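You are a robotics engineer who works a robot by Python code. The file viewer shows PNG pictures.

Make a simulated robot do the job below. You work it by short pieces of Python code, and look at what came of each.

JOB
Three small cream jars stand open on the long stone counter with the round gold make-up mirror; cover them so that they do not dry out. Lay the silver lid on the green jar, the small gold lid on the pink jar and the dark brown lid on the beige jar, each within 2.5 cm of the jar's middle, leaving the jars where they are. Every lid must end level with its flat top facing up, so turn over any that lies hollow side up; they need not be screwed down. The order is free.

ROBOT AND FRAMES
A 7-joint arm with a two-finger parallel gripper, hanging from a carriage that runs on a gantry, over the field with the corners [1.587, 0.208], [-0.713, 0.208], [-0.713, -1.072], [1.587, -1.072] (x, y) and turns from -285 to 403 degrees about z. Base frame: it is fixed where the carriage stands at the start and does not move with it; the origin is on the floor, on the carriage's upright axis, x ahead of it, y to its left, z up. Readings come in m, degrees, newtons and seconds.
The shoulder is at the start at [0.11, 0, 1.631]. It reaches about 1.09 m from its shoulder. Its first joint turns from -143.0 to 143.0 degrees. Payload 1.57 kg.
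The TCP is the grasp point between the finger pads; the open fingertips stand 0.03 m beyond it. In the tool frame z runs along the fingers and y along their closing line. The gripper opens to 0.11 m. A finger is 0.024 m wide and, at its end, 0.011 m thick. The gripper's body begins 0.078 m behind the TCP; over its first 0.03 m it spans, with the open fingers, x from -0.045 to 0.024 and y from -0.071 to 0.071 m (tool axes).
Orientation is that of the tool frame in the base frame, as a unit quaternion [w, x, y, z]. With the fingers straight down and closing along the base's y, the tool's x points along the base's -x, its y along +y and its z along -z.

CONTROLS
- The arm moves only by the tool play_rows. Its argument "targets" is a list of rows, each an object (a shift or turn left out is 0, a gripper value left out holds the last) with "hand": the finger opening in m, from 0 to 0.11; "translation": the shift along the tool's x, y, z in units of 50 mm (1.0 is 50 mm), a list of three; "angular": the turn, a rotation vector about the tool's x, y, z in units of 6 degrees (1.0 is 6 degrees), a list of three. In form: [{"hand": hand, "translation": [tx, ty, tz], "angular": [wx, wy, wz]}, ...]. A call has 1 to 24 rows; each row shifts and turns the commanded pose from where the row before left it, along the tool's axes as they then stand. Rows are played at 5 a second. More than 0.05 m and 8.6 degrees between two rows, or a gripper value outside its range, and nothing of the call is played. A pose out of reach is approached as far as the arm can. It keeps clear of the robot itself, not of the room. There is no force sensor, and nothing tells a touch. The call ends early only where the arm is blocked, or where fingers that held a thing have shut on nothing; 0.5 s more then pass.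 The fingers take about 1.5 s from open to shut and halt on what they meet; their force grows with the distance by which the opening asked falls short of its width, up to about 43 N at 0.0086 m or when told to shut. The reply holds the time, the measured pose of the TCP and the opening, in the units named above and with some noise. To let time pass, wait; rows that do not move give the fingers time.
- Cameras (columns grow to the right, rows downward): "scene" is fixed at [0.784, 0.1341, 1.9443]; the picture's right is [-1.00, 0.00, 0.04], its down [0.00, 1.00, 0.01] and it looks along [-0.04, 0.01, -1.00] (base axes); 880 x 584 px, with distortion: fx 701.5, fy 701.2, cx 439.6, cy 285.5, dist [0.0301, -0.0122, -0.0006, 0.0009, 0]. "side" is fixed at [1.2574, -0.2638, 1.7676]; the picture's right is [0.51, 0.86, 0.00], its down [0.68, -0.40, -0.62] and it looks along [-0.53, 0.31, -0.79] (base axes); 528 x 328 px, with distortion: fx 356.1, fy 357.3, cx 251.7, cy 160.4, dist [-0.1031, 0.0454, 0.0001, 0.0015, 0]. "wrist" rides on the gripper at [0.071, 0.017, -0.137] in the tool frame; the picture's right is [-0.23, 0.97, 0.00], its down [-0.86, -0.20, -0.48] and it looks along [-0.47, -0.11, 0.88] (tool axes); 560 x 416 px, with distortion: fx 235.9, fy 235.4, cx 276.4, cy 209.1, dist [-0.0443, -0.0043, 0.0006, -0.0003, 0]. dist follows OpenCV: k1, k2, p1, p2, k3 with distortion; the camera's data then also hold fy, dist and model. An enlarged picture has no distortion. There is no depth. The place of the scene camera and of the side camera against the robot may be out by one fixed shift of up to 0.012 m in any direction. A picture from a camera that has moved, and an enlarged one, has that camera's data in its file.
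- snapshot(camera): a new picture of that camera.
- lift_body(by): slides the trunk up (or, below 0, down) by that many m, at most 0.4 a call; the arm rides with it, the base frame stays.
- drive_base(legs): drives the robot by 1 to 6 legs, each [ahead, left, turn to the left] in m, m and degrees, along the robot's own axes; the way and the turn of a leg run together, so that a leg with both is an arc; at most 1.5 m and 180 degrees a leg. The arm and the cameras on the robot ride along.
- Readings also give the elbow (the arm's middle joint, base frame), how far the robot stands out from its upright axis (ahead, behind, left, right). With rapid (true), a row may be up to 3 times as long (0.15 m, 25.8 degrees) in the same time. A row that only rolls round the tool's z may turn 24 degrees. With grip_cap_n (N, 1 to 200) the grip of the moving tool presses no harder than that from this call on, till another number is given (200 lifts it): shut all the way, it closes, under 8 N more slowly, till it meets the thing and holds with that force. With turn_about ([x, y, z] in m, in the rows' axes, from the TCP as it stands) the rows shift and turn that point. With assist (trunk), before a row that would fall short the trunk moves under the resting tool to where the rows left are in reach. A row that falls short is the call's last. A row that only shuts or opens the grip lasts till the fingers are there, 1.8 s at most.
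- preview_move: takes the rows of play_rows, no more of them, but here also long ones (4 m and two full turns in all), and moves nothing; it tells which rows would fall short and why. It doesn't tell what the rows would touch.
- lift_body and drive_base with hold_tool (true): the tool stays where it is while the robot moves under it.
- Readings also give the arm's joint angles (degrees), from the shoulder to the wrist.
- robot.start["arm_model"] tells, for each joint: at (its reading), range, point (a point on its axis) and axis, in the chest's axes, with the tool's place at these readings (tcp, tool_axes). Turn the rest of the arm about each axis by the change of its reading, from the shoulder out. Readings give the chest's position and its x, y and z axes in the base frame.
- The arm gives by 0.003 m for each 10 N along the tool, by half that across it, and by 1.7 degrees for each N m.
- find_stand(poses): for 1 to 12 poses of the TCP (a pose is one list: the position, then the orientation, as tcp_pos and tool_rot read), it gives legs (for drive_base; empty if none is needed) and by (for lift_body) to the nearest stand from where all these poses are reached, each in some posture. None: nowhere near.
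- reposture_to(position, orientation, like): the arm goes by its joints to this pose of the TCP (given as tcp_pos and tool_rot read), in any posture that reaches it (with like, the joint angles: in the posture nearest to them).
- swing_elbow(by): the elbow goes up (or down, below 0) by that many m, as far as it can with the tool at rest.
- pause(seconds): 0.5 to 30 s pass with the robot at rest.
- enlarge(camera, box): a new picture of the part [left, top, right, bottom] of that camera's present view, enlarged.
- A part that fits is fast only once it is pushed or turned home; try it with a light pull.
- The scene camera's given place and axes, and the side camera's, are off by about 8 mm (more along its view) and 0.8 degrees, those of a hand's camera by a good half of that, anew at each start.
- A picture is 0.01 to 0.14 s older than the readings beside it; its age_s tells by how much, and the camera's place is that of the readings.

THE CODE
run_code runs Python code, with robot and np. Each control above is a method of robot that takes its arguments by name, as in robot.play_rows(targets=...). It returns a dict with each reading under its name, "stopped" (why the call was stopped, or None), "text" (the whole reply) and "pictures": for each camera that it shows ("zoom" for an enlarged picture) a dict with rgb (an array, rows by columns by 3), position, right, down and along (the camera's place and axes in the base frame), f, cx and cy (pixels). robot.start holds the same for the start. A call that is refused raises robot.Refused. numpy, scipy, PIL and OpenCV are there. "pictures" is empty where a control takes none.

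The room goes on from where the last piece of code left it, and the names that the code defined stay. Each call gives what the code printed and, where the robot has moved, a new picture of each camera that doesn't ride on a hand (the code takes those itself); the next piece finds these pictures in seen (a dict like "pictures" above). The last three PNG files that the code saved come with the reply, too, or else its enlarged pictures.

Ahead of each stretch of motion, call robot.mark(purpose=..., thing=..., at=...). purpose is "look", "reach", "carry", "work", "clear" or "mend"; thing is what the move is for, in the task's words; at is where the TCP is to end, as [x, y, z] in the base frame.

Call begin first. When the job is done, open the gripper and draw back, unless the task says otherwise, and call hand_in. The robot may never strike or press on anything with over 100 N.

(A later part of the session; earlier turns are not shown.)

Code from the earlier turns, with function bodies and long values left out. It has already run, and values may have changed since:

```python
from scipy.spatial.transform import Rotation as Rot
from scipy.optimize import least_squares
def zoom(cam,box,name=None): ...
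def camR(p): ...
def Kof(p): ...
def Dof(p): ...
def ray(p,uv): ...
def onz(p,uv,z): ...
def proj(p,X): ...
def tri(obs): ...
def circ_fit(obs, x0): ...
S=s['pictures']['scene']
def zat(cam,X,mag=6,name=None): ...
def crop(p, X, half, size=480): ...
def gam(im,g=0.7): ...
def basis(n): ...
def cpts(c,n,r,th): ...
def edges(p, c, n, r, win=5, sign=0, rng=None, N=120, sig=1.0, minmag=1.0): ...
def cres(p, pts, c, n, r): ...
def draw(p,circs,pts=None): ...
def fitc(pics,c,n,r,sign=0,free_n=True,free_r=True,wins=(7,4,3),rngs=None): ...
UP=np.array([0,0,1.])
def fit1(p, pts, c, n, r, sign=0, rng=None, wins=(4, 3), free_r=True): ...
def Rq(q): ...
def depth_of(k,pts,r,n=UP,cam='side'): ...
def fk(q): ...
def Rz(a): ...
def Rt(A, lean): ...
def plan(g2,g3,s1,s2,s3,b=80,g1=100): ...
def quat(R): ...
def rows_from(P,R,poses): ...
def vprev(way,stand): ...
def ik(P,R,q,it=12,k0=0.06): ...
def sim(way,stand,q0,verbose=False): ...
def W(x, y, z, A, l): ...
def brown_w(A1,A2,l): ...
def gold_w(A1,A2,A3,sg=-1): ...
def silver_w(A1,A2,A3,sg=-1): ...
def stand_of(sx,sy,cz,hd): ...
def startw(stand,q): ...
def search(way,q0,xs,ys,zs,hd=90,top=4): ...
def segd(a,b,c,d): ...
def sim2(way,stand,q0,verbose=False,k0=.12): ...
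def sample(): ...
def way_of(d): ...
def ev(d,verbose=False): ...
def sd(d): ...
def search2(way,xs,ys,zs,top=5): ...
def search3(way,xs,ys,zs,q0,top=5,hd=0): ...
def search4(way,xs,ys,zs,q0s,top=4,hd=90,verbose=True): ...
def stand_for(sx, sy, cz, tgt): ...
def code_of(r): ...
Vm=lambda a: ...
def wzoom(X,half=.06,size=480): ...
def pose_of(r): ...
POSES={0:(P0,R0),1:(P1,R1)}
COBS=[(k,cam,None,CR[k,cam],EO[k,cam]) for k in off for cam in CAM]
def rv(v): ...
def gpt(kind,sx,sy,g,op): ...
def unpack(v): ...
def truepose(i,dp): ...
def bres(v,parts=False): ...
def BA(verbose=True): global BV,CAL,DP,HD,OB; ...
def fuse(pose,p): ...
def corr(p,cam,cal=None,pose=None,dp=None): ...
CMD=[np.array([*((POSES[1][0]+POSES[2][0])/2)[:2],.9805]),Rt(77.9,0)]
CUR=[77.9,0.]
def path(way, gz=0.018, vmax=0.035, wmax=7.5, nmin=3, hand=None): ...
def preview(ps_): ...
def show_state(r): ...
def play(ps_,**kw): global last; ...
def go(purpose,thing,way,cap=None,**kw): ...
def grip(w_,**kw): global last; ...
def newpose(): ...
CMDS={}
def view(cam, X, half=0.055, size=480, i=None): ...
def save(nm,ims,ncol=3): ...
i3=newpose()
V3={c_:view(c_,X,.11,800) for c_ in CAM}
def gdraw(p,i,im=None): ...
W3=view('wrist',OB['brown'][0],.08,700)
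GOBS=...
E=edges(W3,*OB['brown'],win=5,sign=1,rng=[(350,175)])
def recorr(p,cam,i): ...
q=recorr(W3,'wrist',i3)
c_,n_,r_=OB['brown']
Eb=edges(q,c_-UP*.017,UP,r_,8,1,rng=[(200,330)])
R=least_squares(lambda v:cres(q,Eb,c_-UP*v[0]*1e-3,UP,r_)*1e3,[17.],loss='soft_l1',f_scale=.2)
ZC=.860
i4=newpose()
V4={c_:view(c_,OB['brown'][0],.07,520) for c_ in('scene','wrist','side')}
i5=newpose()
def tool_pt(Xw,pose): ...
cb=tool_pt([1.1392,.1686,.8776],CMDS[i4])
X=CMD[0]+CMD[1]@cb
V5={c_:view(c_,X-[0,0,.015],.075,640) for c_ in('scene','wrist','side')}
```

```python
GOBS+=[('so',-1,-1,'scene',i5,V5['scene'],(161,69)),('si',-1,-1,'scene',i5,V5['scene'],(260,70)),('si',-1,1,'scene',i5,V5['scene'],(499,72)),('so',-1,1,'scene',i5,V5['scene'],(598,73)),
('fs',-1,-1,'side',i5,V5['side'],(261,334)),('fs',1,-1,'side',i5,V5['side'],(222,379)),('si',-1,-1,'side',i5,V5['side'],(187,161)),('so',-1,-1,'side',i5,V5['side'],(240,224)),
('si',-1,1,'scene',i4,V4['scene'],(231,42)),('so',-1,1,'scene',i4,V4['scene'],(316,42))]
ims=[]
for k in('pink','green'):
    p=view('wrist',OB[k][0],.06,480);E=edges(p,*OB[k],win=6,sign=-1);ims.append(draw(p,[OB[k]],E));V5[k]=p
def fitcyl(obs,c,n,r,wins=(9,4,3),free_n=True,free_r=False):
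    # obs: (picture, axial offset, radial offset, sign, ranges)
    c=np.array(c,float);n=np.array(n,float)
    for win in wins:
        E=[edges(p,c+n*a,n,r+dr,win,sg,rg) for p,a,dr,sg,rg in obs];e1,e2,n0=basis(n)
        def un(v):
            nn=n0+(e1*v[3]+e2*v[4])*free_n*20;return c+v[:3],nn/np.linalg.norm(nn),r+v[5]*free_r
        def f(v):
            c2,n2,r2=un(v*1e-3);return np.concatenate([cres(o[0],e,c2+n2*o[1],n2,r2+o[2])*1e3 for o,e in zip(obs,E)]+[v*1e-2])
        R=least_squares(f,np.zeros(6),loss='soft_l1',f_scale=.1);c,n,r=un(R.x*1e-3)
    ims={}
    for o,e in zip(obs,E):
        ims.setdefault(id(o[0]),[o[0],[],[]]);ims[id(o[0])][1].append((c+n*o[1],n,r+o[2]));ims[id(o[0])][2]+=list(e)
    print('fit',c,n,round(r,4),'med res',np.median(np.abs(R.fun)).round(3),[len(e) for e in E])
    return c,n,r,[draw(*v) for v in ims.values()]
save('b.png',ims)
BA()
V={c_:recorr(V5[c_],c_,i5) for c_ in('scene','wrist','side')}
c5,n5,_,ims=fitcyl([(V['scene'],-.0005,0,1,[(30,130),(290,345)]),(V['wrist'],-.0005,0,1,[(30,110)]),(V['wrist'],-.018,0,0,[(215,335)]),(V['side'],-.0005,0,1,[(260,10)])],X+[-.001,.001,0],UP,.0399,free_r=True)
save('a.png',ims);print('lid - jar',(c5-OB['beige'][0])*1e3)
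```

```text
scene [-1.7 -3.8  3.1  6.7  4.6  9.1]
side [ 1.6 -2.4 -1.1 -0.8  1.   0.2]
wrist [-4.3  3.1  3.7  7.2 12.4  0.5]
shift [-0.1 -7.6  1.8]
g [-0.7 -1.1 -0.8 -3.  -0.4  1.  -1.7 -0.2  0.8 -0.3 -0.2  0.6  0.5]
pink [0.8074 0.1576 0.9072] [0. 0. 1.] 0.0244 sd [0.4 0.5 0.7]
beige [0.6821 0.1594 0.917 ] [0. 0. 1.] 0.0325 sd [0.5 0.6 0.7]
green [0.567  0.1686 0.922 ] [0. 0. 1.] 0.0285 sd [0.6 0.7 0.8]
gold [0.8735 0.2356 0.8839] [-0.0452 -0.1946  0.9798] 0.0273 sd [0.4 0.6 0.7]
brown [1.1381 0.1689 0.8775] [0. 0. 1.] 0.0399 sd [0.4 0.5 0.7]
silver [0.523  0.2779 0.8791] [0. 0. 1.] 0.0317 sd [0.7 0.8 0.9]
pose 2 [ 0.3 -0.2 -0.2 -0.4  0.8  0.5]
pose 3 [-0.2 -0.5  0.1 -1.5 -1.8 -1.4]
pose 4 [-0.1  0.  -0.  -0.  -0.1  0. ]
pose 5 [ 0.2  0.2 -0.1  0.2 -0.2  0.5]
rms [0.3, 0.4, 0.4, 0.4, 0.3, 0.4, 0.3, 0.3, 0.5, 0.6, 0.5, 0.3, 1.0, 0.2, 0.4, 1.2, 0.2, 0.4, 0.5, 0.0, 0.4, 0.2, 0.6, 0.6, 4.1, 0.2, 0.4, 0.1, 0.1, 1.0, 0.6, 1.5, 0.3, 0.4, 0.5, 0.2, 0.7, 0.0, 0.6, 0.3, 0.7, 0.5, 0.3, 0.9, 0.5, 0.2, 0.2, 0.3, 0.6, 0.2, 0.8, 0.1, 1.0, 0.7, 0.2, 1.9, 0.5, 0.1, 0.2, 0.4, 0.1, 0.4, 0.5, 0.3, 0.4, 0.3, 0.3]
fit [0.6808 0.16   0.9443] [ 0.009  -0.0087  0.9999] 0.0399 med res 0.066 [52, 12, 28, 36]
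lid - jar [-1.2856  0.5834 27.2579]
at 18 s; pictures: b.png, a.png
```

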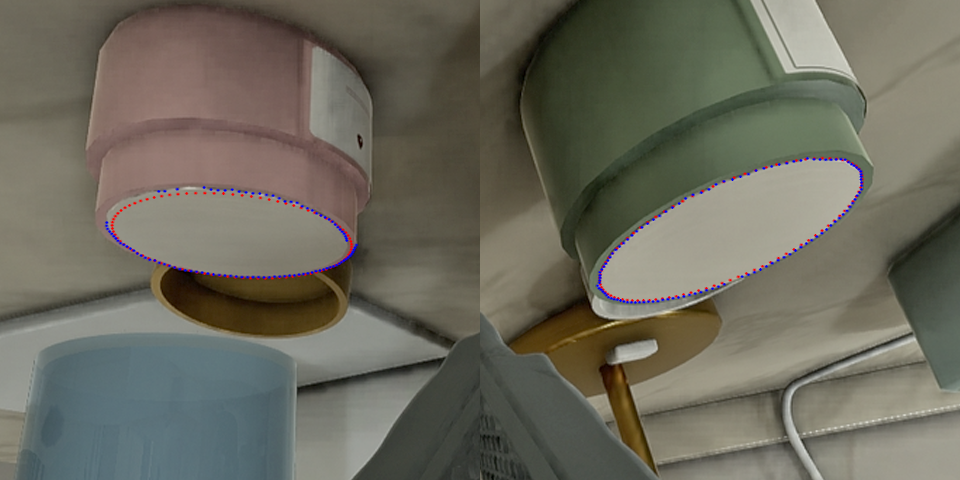

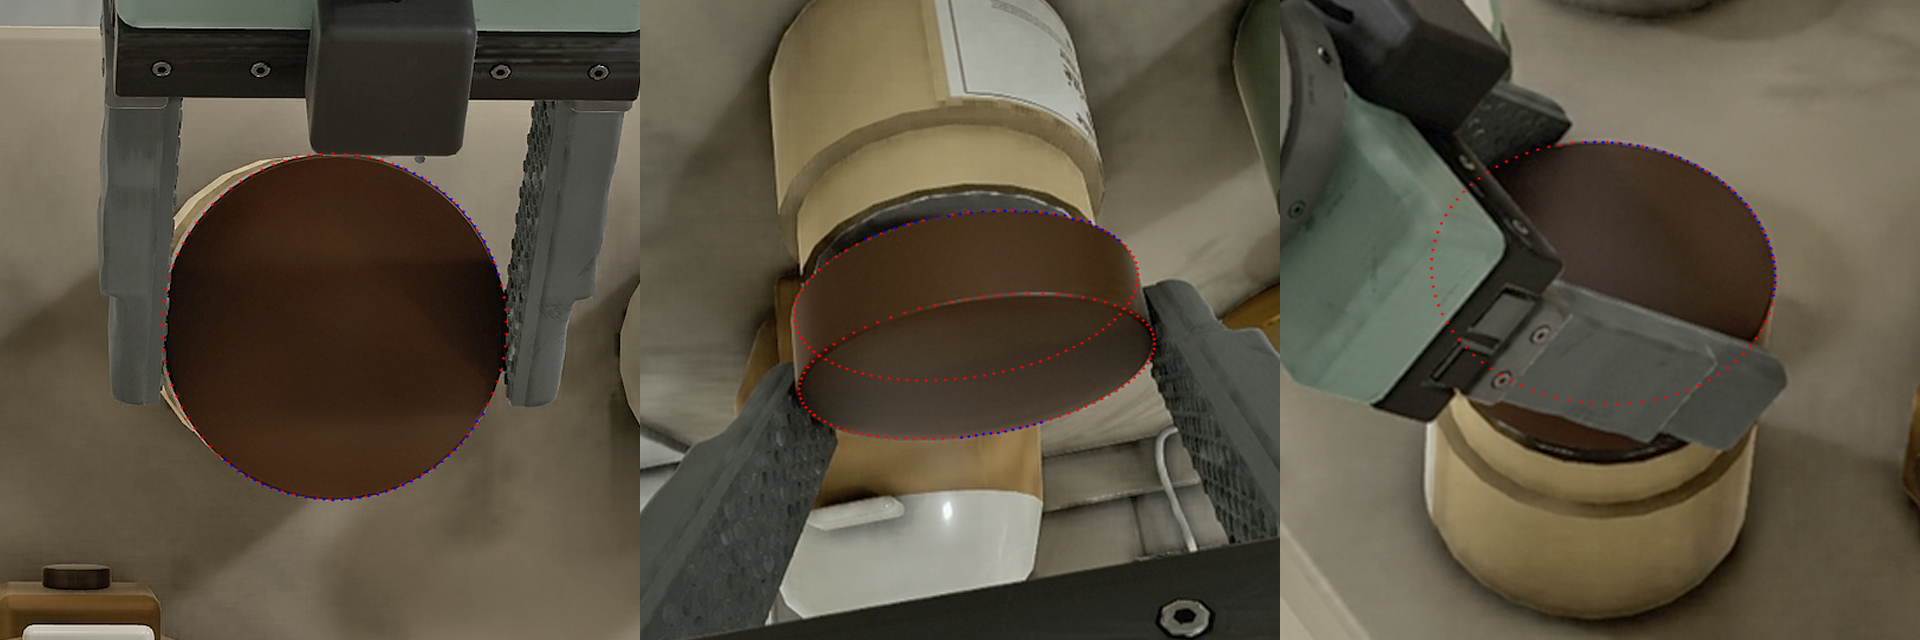

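```python
def Gnow(gz=.018): return CMD[0]+CMD[1][:,2]*gz
def nudge(purpose,thing,d,**kw):
    kw.setdefault('vmax',.008);go(purpose,thing,[(*(Gnow()+np.array(d)*1e-3),*CUR)],**kw)
nudge('carry','dark brown lid',[1.35,-.65,-7.5])
i6=newpose();X=c5+np.array([1.35,-.65,-7.5])*1e-3
V={c_:view(c_,X-[0,0,.012],.065,560) for c_ in('scene','wrist','side')}
c6,n6,_,ims=fitcyl([(V['scene'],-.0005,0,1,[(30,130),(290,345)]),(V['side'],-.0005,0,1,[(260,10)])],X,n5,.0399,free_n=False)
save('a.png',ims+[draw(V['wrist'],[(c6,n5,.0399),(c6-n5*.018,n5,.0399)])]);print('lid - jar',(c6-OB['beige'][0])*1e3)
```

```text
t 19.3 stopped None tcp [0.6823 0.1469 0.9503] err mm [-0.5  0.8  0.1] deg [0.08 0.15 0.06] grip 0.0793 
  q [-20.5, -1.9, 21.4, 33.1, 21.3, -26.0, 35.4] elbow [0.7993, -0.2204, 1.0848] chest z 1.4557 {"joints allow a turn about the tool's z of": [220.0, -230.0]}
fit [0.6822 0.1585 0.9365] [ 0.009  -0.0087  0.9999] 0.0399 med res 0.062 [50, 36]
lid - jar [ 0.0937 -0.9205 19.4691]
at 19 s; pictures: scene, side, a.png
```

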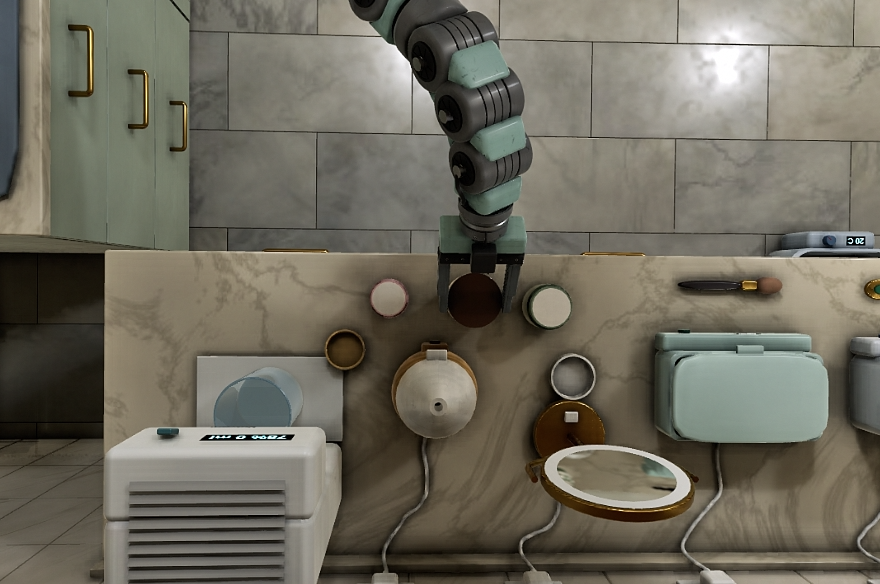

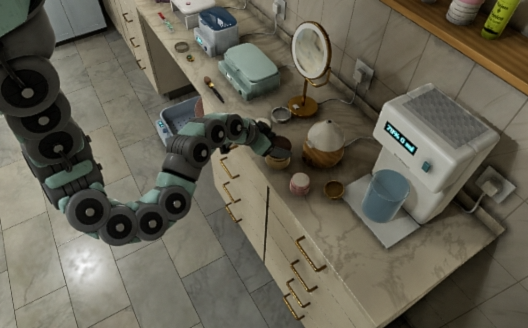

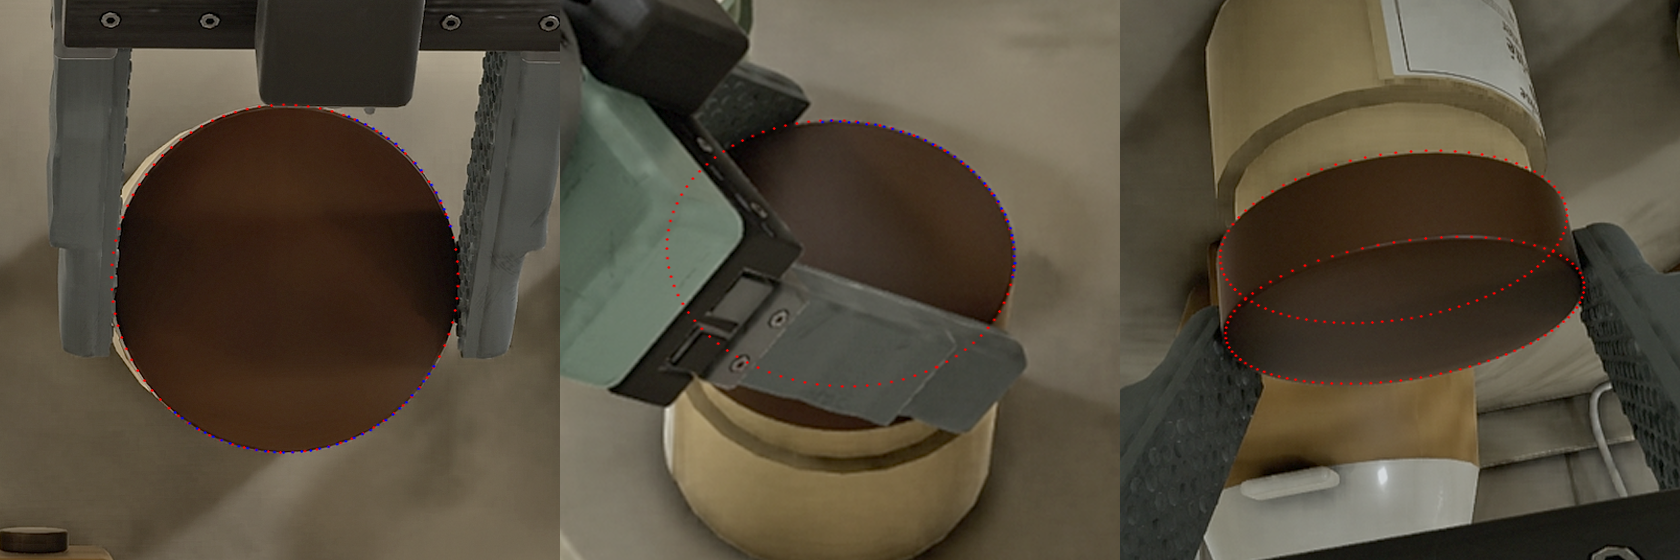

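```python
def steps(purpose,thing,ds,hand=None,**kw):
    G=Gnow();R=CMD[1];ps_=[(CMD[0]+np.array(d)*1e-3,R,hand,np.r_[G+np.array(d)*1e-3,CUR]) for d in ds]
    robot.mark(purpose=purpose,thing=thing,at=[round(float(x),4) for x in ps_[-1][0]]);play(ps_,**kw)
steps('carry','dark brown lid',[(0,.7,-.4),(0,.75,-1.5),(0,.75,-3.5),(0,.75,-6)])
i7=newpose();X=c6+np.array([0,.75,-6])*1e-3
V={c_:view(c_,X-[0,0,.012],.065,560) for c_ in('scene','wrist','side')}
c7,n7,_,ims=fitcyl([(V['scene'],-.0005,0,1,[(30,130),(290,345)]),(V['side'],-.0005,0,1,[(260,10)])],X,n5,.0399,free_n=False)
save('a.png',ims+[draw(V['wrist'],[(c7,n5,.0399),(c7-n5*.018,n5,.0399)])]);print('lid - jar',(c7-OB['beige'][0])*1e3)
```

```text
t 20.5 stopped None tcp [0.6828 0.1476 0.9437] err mm [-0.   0.7 -0.5] deg [0.08 0.15 0.06] grip 0.0793 
  q [-21.2, -2.0, 21.3, 32.7, 20.8, -25.6, 35.4] elbow [0.8027, -0.2223, 1.0816] chest z 1.4557 {"joints allow a turn about the tool's z of": [220.0, -230.0]}
fit [0.6826 0.1595 0.9306] [ 0.009  -0.0087  0.9999] 0.0399 med res 0.049 [49, 36]
lid - jar [ 0.4808  0.105  13.6078]
at 21 s; pictures: scene, side, a.png
```

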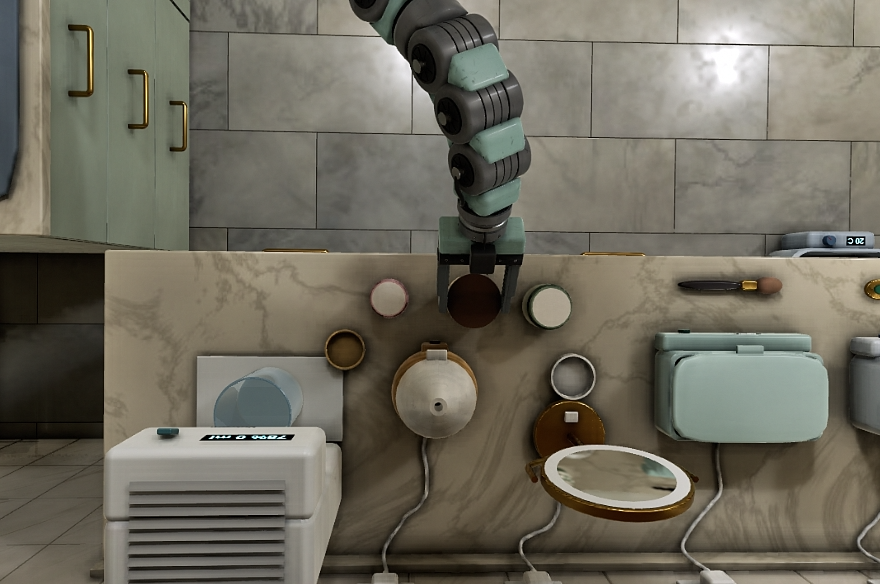

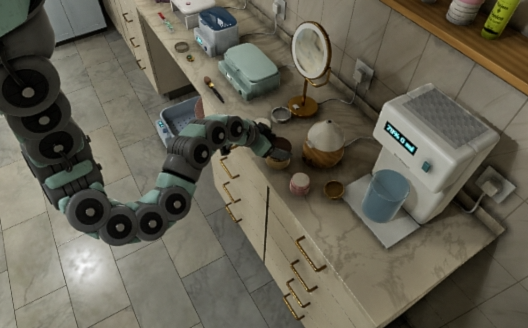

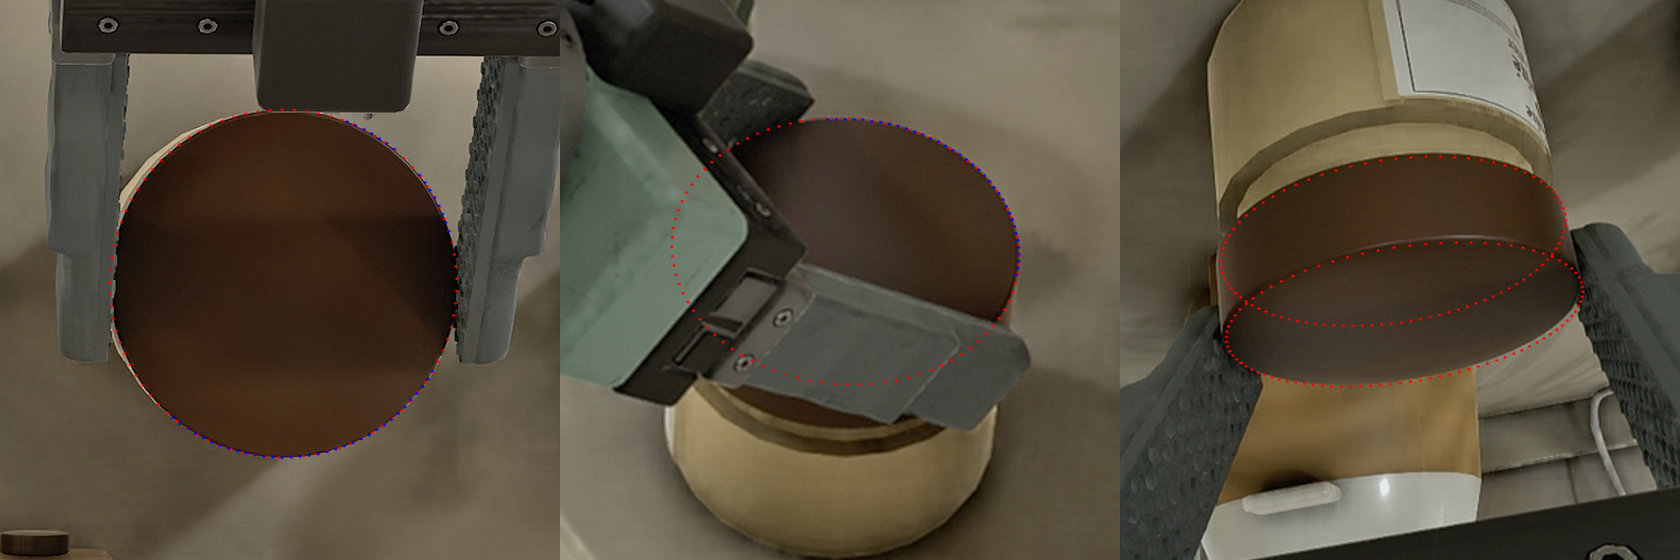

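```python
steps('carry','dark brown lid',[(-.2,0,-2.5),(-.3,0,-5.5),(-.4,0,-8)])
i8=newpose();X=c7+np.array([-.4,0,-8])*1e-3
def brownfit(X):
    V={c_:view(c_,X-[0,0,.012],.065,560) for c_ in('scene','wrist','side')}
    c,n,_,ims=fitcyl([(V['scene'],-.0005,0,1,[(30,130),(290,345)]),(V['side'],-.0005,0,1,[(260,10)])],X,UP,.0399,free_n=False,wins=(14,6,3))
    print('lid - jar',(c-OB['beige'][0])*1e3);return c,ims+[draw(V['wrist'],[(c,UP,.0399),(c-UP*.018,UP,.0399)])]
c8,ims=brownfit(X);save('a.png',ims)
robot.mark(purpose='clear',thing='dark brown lid',at=CMD[0].round(4).tolist())
grip(.094)
i9=newpose();c9,ims=brownfit(c8);save('b.png',ims)
```

```text
t 21.3 stopped None tcp [0.6825 0.1477 0.937 ] err mm [0.1 0.8 0.8] deg [0.15 0.16 0.24] grip 0.0793 
  q [-22.1, -2.2, 21.2, 32.4, 20.1, -25.1, 35.6] elbow [0.7991, -0.2236, 1.081] chest z 1.4558 {"joints allow a turn about the tool's z of": [220.0, -230.0]}
fit [0.682  0.1598 0.9241] [0. 0. 1.] 0.0399 med res 0.055 [48, 36]
lid - jar [-0.0936  0.3906  7.128 ]
t 22.1 stopped None tcp [0.6828 0.1465 0.9353] err mm [ 0.4 -0.4 -0.9] deg [0.15 0.16 0.24] grip 0.0945 
  q [-22.3, -2.3, 21.2, 32.3, 19.8, -25.0, 35.7] elbow [0.795, -0.2244, 1.0798] chest z 1.4557 {"joints allow a turn about the tool's z of": [220.0, -230.0]}
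fit [0.682  0.1598 0.9242] [0. 0. 1.] 0.0399 med res 0.047 [48, 36]
lid - jar [-0.0967  0.3872  7.2092]
at 22 s; pictures: scene, side, a.png, b.png
```

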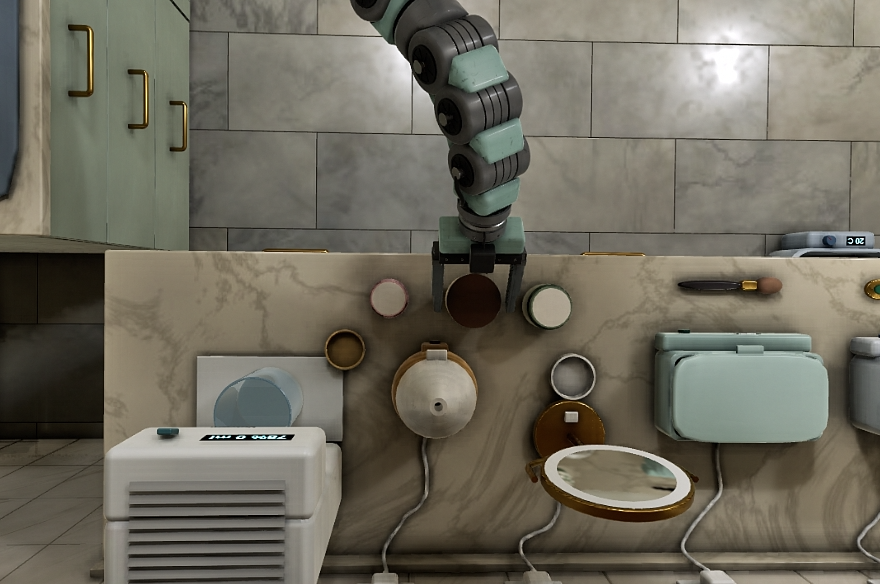

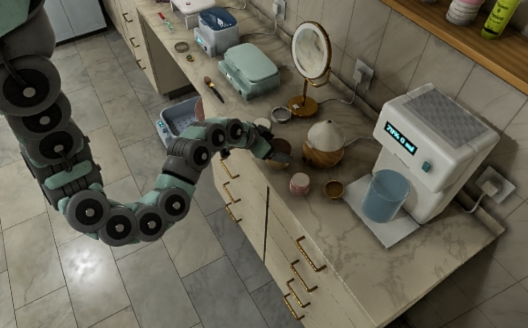

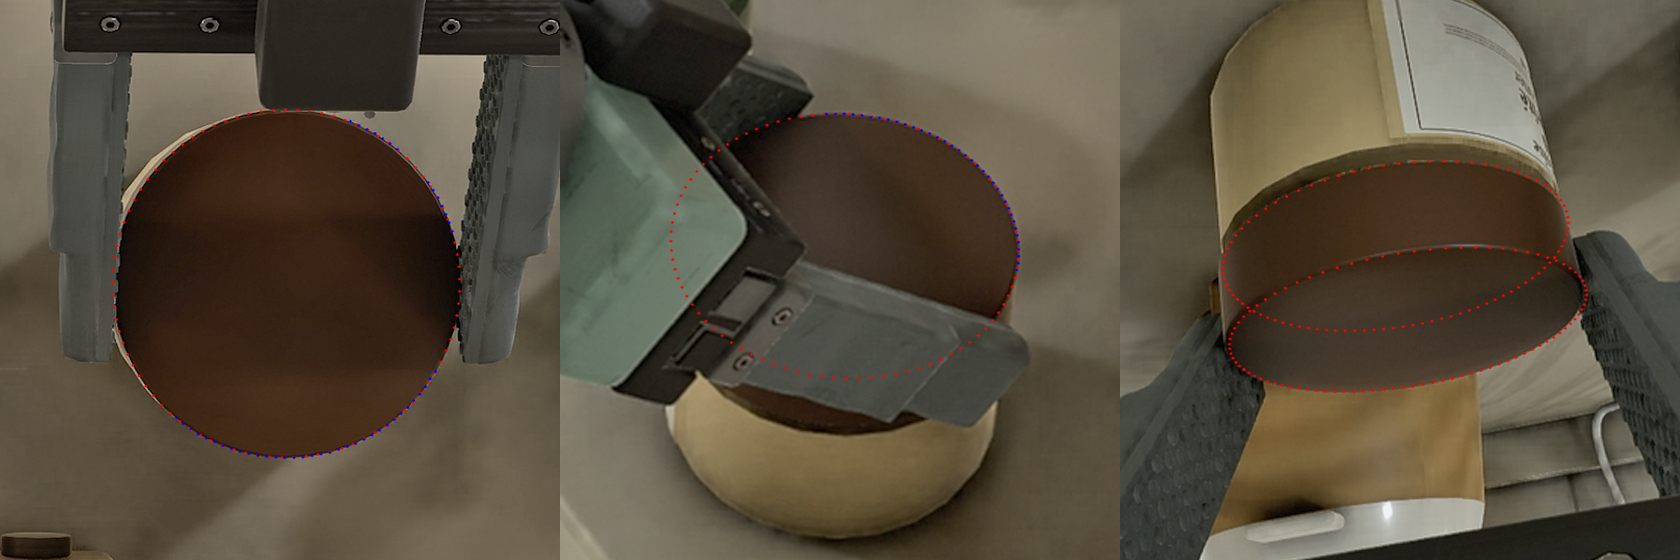

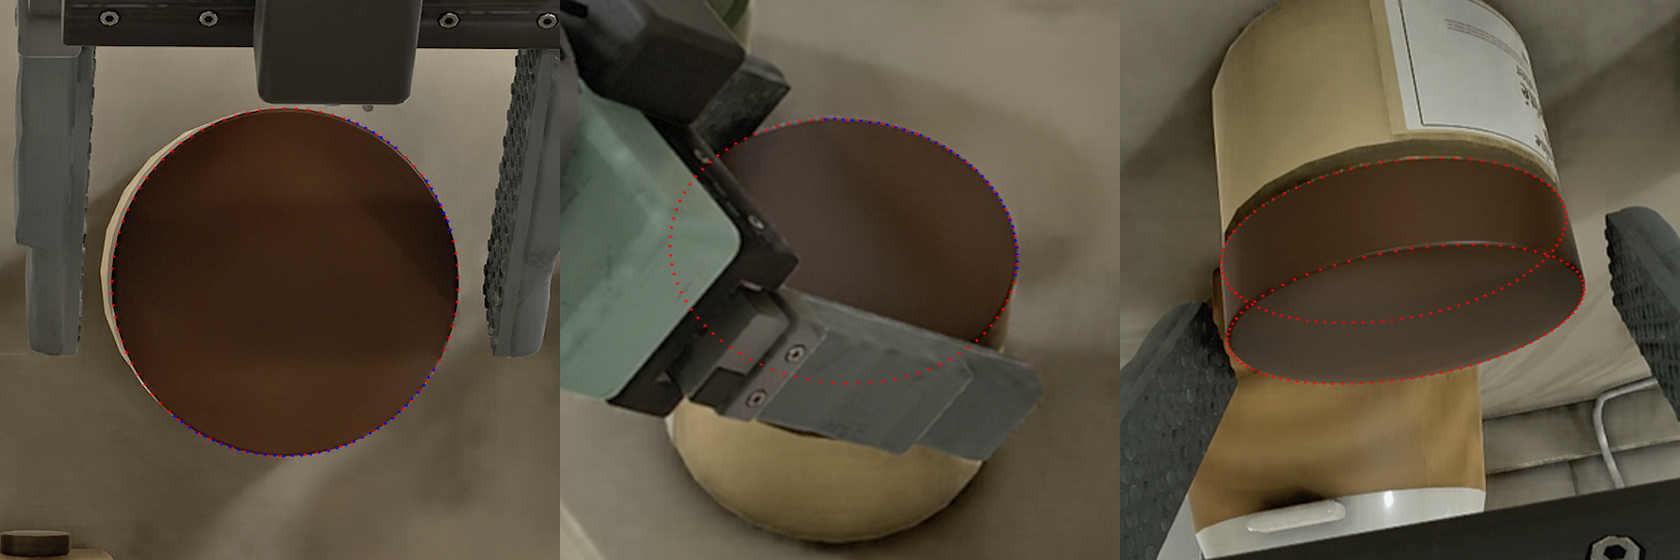

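```python
cg,mg,_=OB['gold'];Ag=np.degrees(np.arctan2(-mg[1],-mg[0]));Lg=-np.degrees(np.arccos(mg[2]));print(Ag,Lg,Rt(Ag,Lg)[:,2])
Gg=cg-mg*.0035
way=[(.684,.157,.955,90,-43),(.73,.165,.975,87,-35),(.84,.205,.96,79,-16),(*(Gg+mg*.035),Ag,Lg),(*Gg,Ag,Lg)]
ps_=path(way,vmax=.028,hand=lambda u:.094 if u<.3 else .08);print(len(ps_))
rest=[W(.89,.2,.93,82,-35),W(.925,.155,.8905,90,-90),W(.925,.16,.8905,90,0),W(.87,.158,.94,90,-50),W(.807,.158,.935,90,-90),W(.807,.158,.91,90,-90),W(.807,.1,.95,90,-85),W(.55,.2,.98,90,-20),W(.523,.278,.875,90,-10),W(.5,.24,.96,90,-25),W(.46,.14,.895,90,-100),W(.46,.14,.895,90,0),W(.567,.169,.95,90,-90),W(.567,.169,.925,90,-90)]
print(preview([(np.array(w_[:3]),Rt(*w_[3:])) for w_ in [W(*x) for x in way]+rest]))
go('reach','small gold lid',way,vmax=.028,hand=lambda u:.094 if u<.3 else .08)
i10=newpose()
V={c_:view(c_,cg,.065,560) for c_ in('scene','wrist','side')}
save('a.png',[gdraw(V[c_],i10,draw(V[c_],[OB['gold']])) for c_ in V])
```

```text
76.9213007133441 -11.525524237932249 [ 0.0452  0.1946 -0.9798]
13
every row is in reach
t 25.2 stopped None tcp [0.872  0.2338 0.8981] err mm [-0.8  1.  -0. ] deg [0.16 0.07 0.03] grip 0.0795 
  q [-29.2, 12.8, 24.9, 13.4, 37.2, -30.0, 2.6] elbow [0.8207, -0.0339, 1.1739] chest z 1.4558 {"joints allow a turn about the tool's z of": [190.0, -170.0]}
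at 25 s; pictures: scene, side, a.png
```

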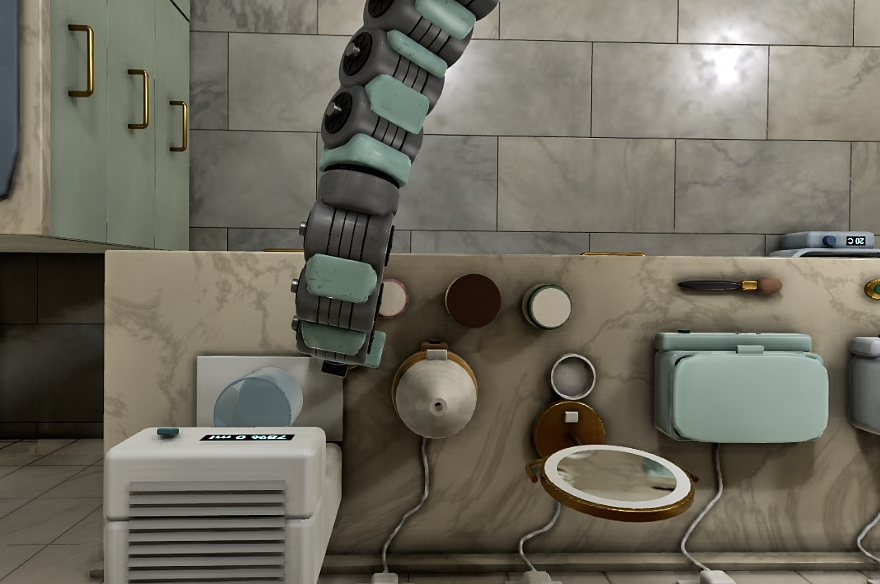

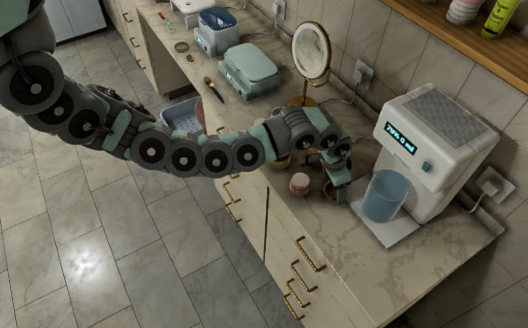

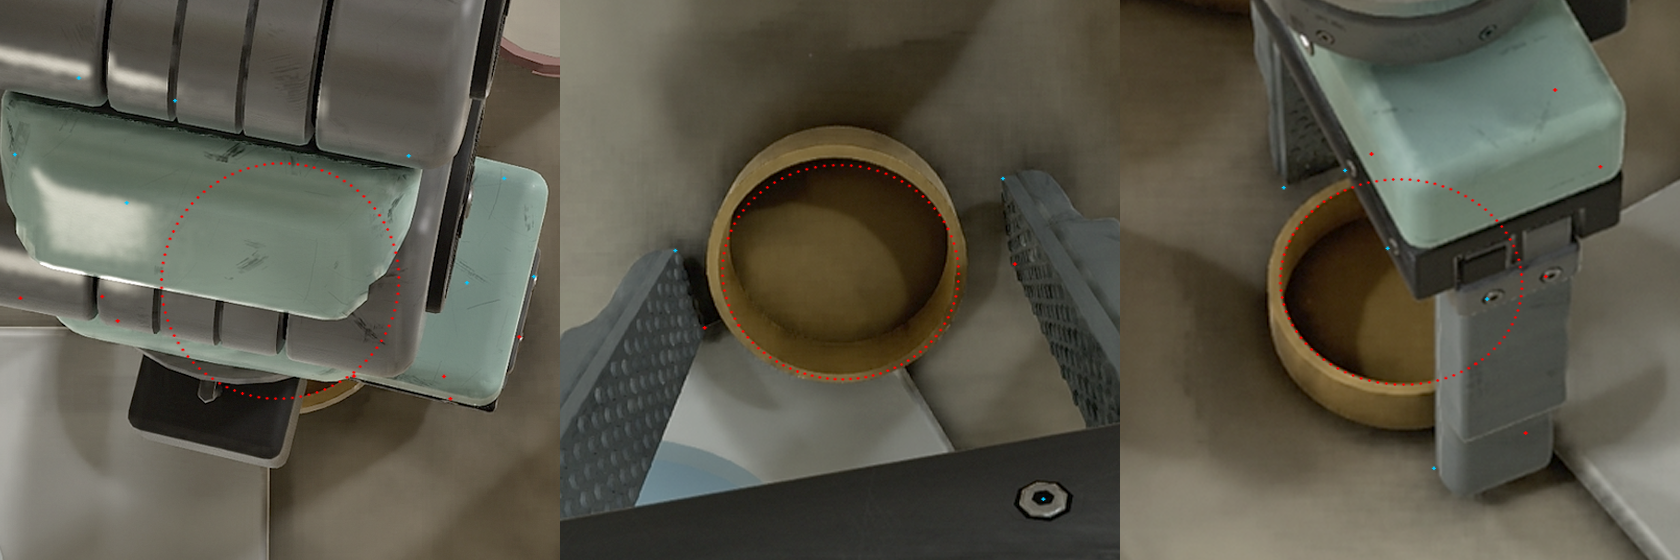

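```python
E,c_,r_=fit1(V['wrist'],[(161,268),(395,262),(277,158),(277,373)],cg,mg,.0273,1);COBS.append(('gold','wrist',i10,V['wrist'],E))
GOBS+=[('fs',1,-1,'side',i10,V['side'],(373,297)),('fs',-1,-1,'side',i10,V['side'],(431,274))]
grip(0,grip_cap_n=14)
i11=newpose()
V={c_:view(c_,cg,.055,640) for c_ in('wrist','side')}
E,c_,r_=fit1(V['wrist'],None,c_,mg,.0273,1,wins=(10,5,3),free_r=False)
c11,n11,r11,ims=fitcyl([(V['wrist'],0,0,1,None)],c_,mg,.0273,wins=(4,3))
P,R=POSES[i11];print('in hand',R.T@(c11-P),R.T@n11)
save('a.png',ims+[draw(V['side'],[(c11,n11,.0273),(c11-n11*.018,n11,.0305)]),draw(V['wrist'],[(c11,n11,.0305),(c11-n11*.018,n11,.0305)])])
```

```text
t 27.4 stopped None tcp [0.8716 0.2327 0.8981] err mm [-1.2 -0.1 -0. ] deg [-0.16  0.11  0.03] grip 0.0586 
  q [-29.4, 13.0, 24.8, 13.2, 36.7, -30.0, 2.3] elbow [0.819, -0.0337, 1.17] chest z 1.4558 {"joints allow a turn about the tool's z of": [190.0, -170.0]}
fit [0.8724 0.2344 0.8834] [-0.0541 -0.2094  0.9763] 0.0273 med res 0.049 [109]
in hand [ 0.0017 -0.0001  0.0145] [ 0.0197  0.0061 -0.9998]
at 27 s; pictures: scene, side, a.png
```

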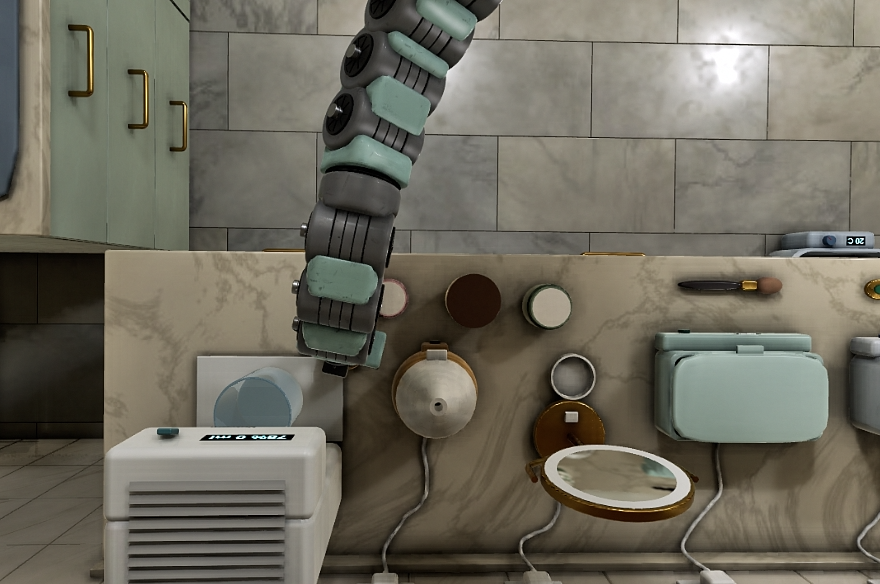

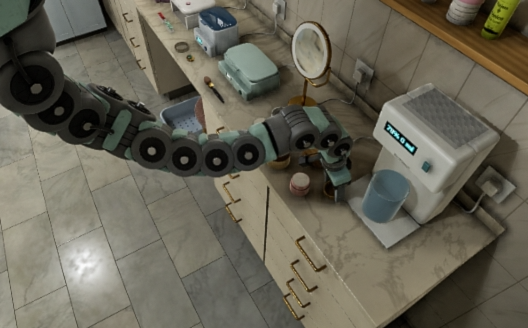

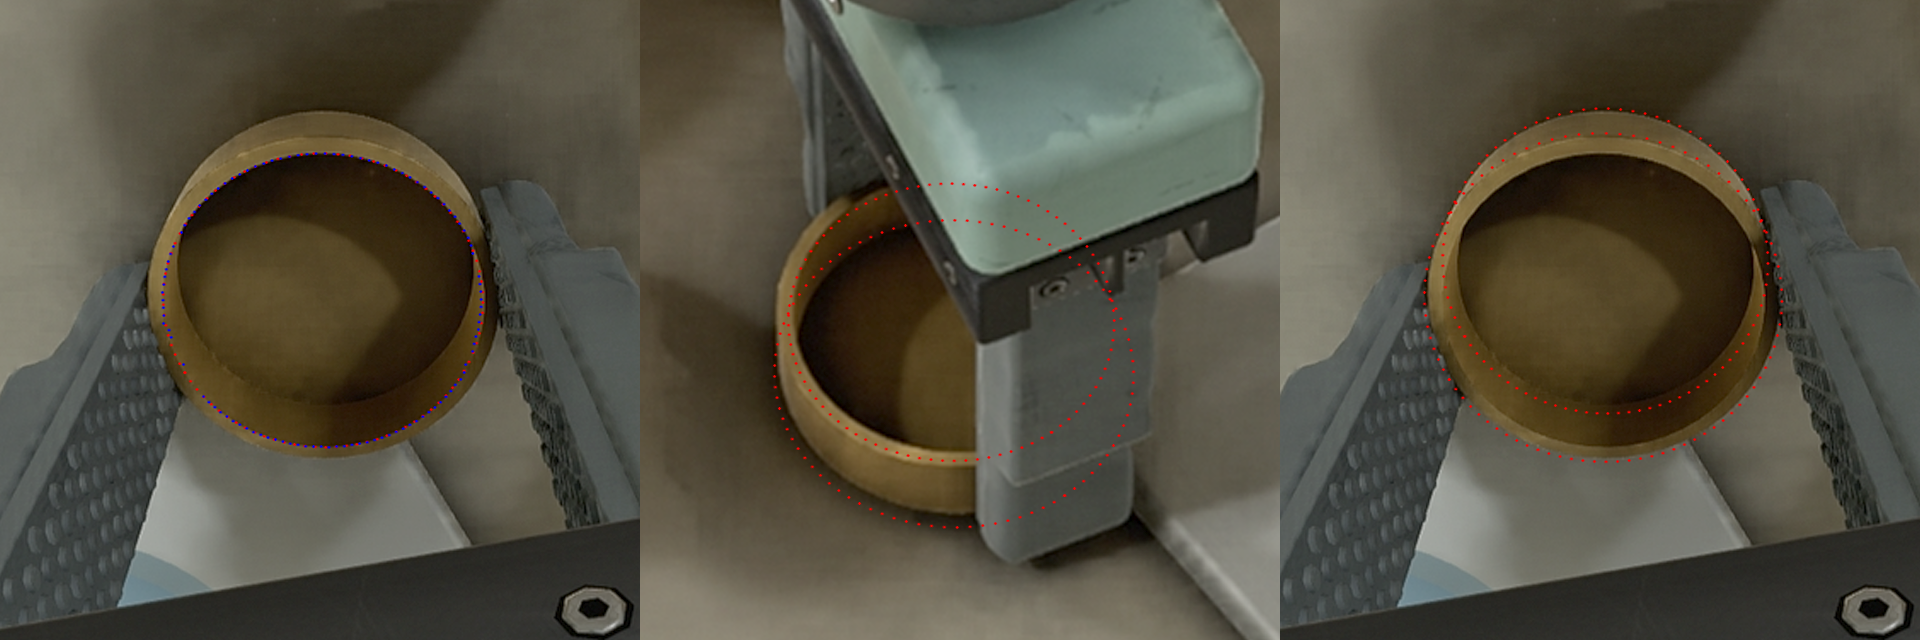

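```python
hg=(R.T@(c11-P),R.T@n11)
go('carry','small gold lid',[(*(Gg+mg*.025),Ag,Lg-3),(.905,.185,.925,84,-48),(.924,.157,.91,90,-83),(.925,.155,.8955,90,-89)],vmax=.03,wmax=8)
i12=newpose();P,R=POSES[i12];X=P+R@hg[0];m_=R@hg[1]
V={c_:view(c_,X,.055,640) for c_ in('scene','wrist','side')}
print(X,m_)
save('a.png',[gdraw(V[c_],i12,draw(V[c_],[(X,m_,.03),(X-m_*.0175,m_,.03)])) for c_ in V])
```

```text
t 29.2 stopped stopped in row 8: the held thing left the tool; the commanded pose is now the measured one tcp [0.9039 0.1662 0.933 ] err mm [-21.1  29.2  37.2] deg [-37.19   1.59  -5.03] grip 0.0527 
  q [-4.4, -1.0, 29.0, 26.4, 46.4, -14.8, 14.9] elbow [0.8999, -0.2624, 1.1048] chest z 1.4559 {"joints allow a turn about the tool's z of": [250.0, -200.0], 'stopped in row 8': 'the held thing left the tool; the commanded pose is now the measured one'}
Traceback (most recent call last):
  File "code34", line 2, in <module>
    go('carry','small gold lid',[(*(Gg+mg*.025),Ag,Lg-3),(.905,.185,.925,84,-48),(.924,.157,.91,90,-83),(.925,.155,.8955,90,-89)],vmax=.03,wmax=8)
    ~~^^^^^^^^^^^^^^^^^^^^^^^^^^^^^^^^^^^^^^^^^^^^^^^^^^^^^^^^^^^^^^^^^^^^^^^^^^^^^^^^^^^^^^^^^^^^^^^^^^^^^^^^^^^^^^^^^^^^^^^^^^^^^^^^^^^^^^^^^^^^
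  File "code24", line 42, in go
    ps_=path(way,**kw);robot.mark(purpose=purpose,thing=thing,at=[round(float(x),4) for x in ps_[-1][0]]);play(ps_,**({} if cap is None else dict(grip_cap_n=cap)))
                                                                                                          ~~~~^^^^^^^^^^^^^^^^^^^^^^^^^^^^^^^^^^^^^^^^^^^^^^^^^^^^^
  File "code24", line 40, in play
    assert last['stopped'] is None,last['text']
           ^^^^^^^^^^^^^^^^^^^^^^^
AssertionError: t: 29.2
tcp_pos: [0.9039, 0.1662, 0.933]
tool_rot: [0.323, -0.607, 0.664, 0.294]
grip_width: 0.0527
joint angles: [-4.4, -1.0, 29.0, 26.4, 46.4, -14.8, 14.9]
elbow: [0.8999, -0.2624, 1.1048]
joints allow a turn about the tool's z of: [250.0, -200.0]
trunk travel left (down, up): [-0.394, 0.201]
robot x, y, heading: [0.6795, -0.4755, 77.8]
stands out: [0.708, 0.14, 0.124, 0.244]
chest position: [0.6812, -0.4741, 1.4559]
chest axes: [[0.2096, 0.9778, -0.0003], [-0.9778, 0.2096, 0.0], [0.0001, 0.0003, 1.0]]
stopped in row 8: the held thing left the tool; the commanded pose is now the measured one
at 29 s; pictures: scene, side
```

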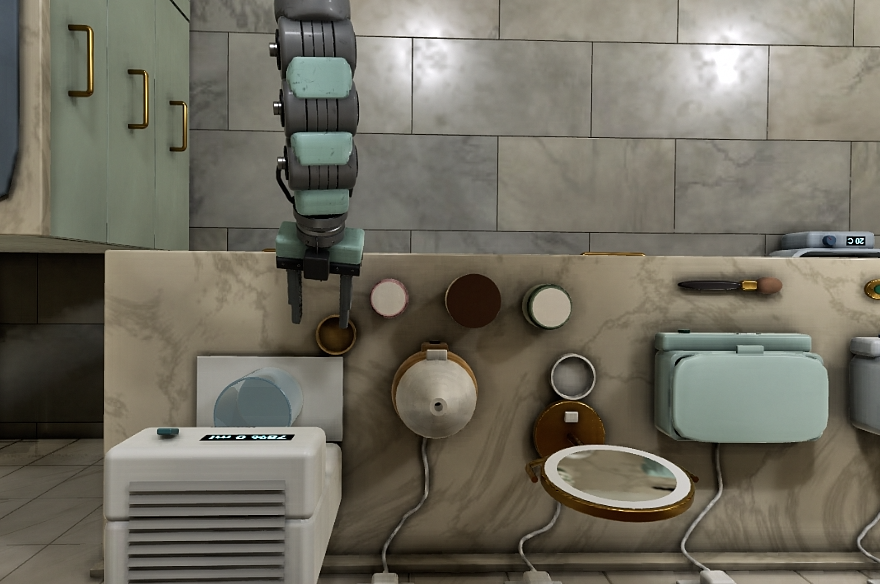

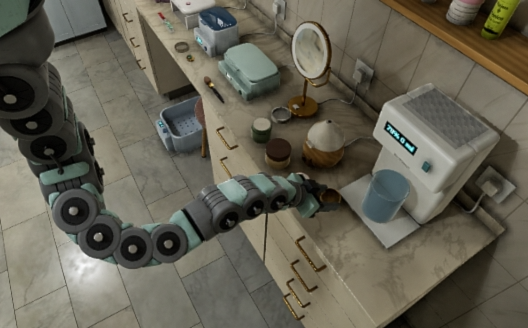

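```python
i12=newpose();P,R=POSES[i12];CMD[:]=[P.copy(),R.copy()]
eul=Rot.from_matrix(R@np.diag([-1.,1,-1])).as_euler('ZYX',degrees=True);print(P,eul);CUR[:]=list(eul[:2]);CMDS[i12]=tuple(CMD)
X=onz(corr(S,'scene'),[(336,334)],.878)[0];print(X)
V={c_:view(c_,X,.07,640) for c_ in('scene','wrist','side')}
save('a.png',[gdraw(V[c_],i12,draw(V[c_],[(X,UP,.0273)])) for c_ in V])
V2={k:view('scene',OB[k][0],.05,400) for k in('pink','beige','green','silver')}
save('b.png',[draw(V2[k],[OB[k]]) for k in V2],4)
```

```text
[0.904  0.1667 0.9337] [ 85.0325 -51.8362  -0.1375]
[0.8873 0.2135 0.878 ]
at 32 s; pictures: a.png, b.png
```

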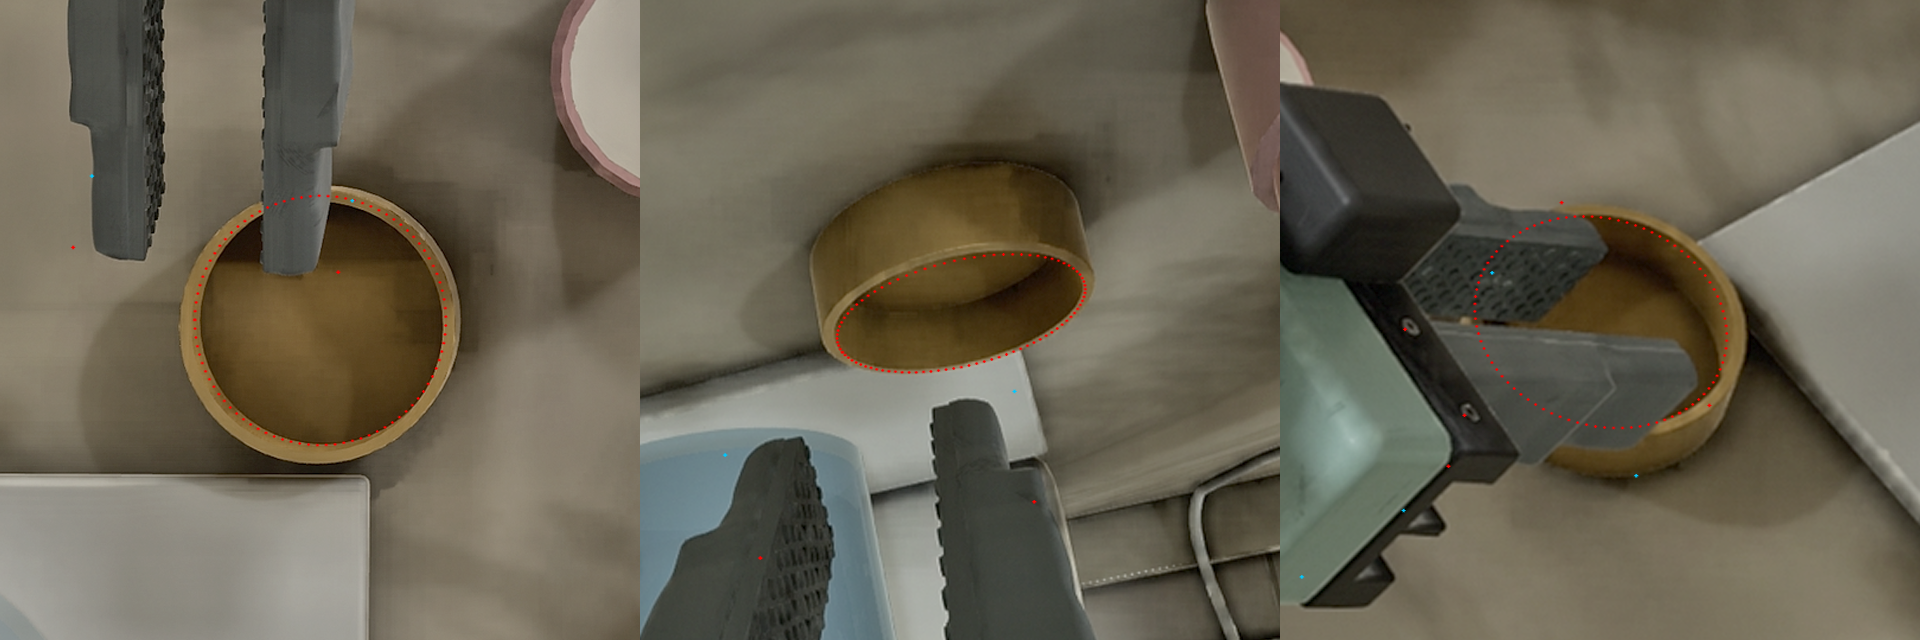

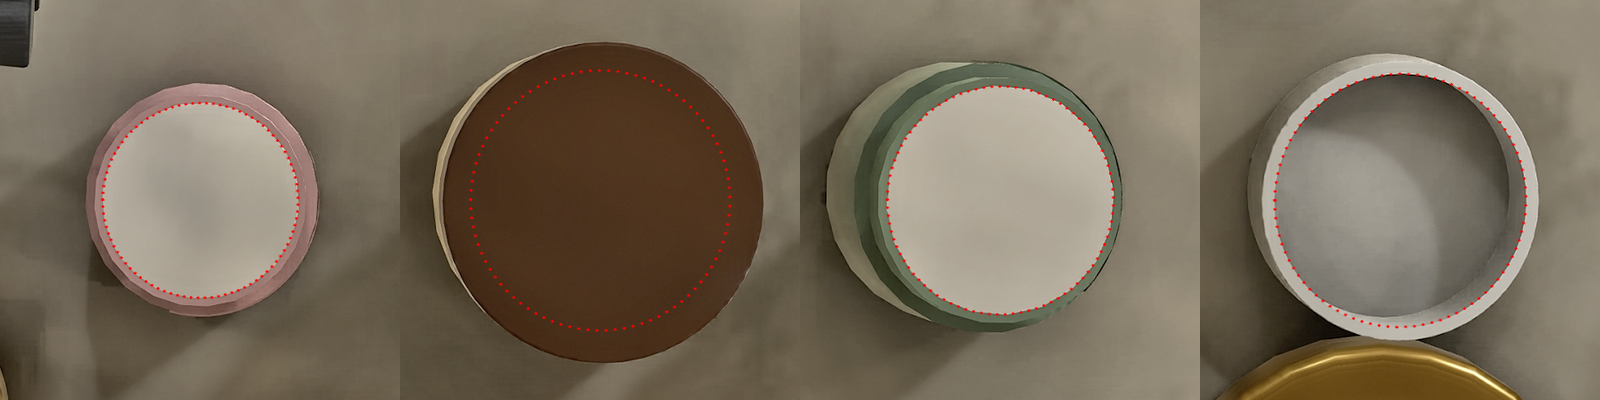

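```python
cg2,n_,r_,ims=fitcyl([(V['scene'],0,0,1,[(290,230)]),(V['wrist'],0,0,1,None),(V['side'],0,0,1,[(270,45)])],X,UP,.0273,free_r=True)
Gg=np.array([cg2[0],cg2[1],ZC+.0012+.012])
go('mend','small gold lid',[(.892,.205,.915,89,-22),(Gg[0],Gg[1],.895,90,-2),(*Gg,90,0)],vmax=.02,hand=.078)
i13=newpose()
V={c_:view(c_,cg2,.06,640) for c_ in('wrist','side')}
save('a.png',[gdraw(V[c_],i13,draw(V[c_],[(cg2,UP,.0273)])) for c_ in V],2)
```

```text
fit [0.8876 0.2148 0.8766] [ 0.0024 -0.0157  0.9999] 0.027 med res 0.108 [75, 105, 16]
t 34.9 stopped None tcp [0.8883 0.2145 0.8914] err mm [ 0.7 -0.3  0.2] deg [-0.16  0.   -0.24] grip 0.0777 
  q [-27.3, 18.7, 21.7, 6.9, 22.4, -30.6, -22.2] elbow [0.8045, 0.0156, 1.2094] chest z 1.4559 {"joints allow a turn about the tool's z of": [200.0, -150.0]}
at 35 s; pictures: scene, side, a.png
```

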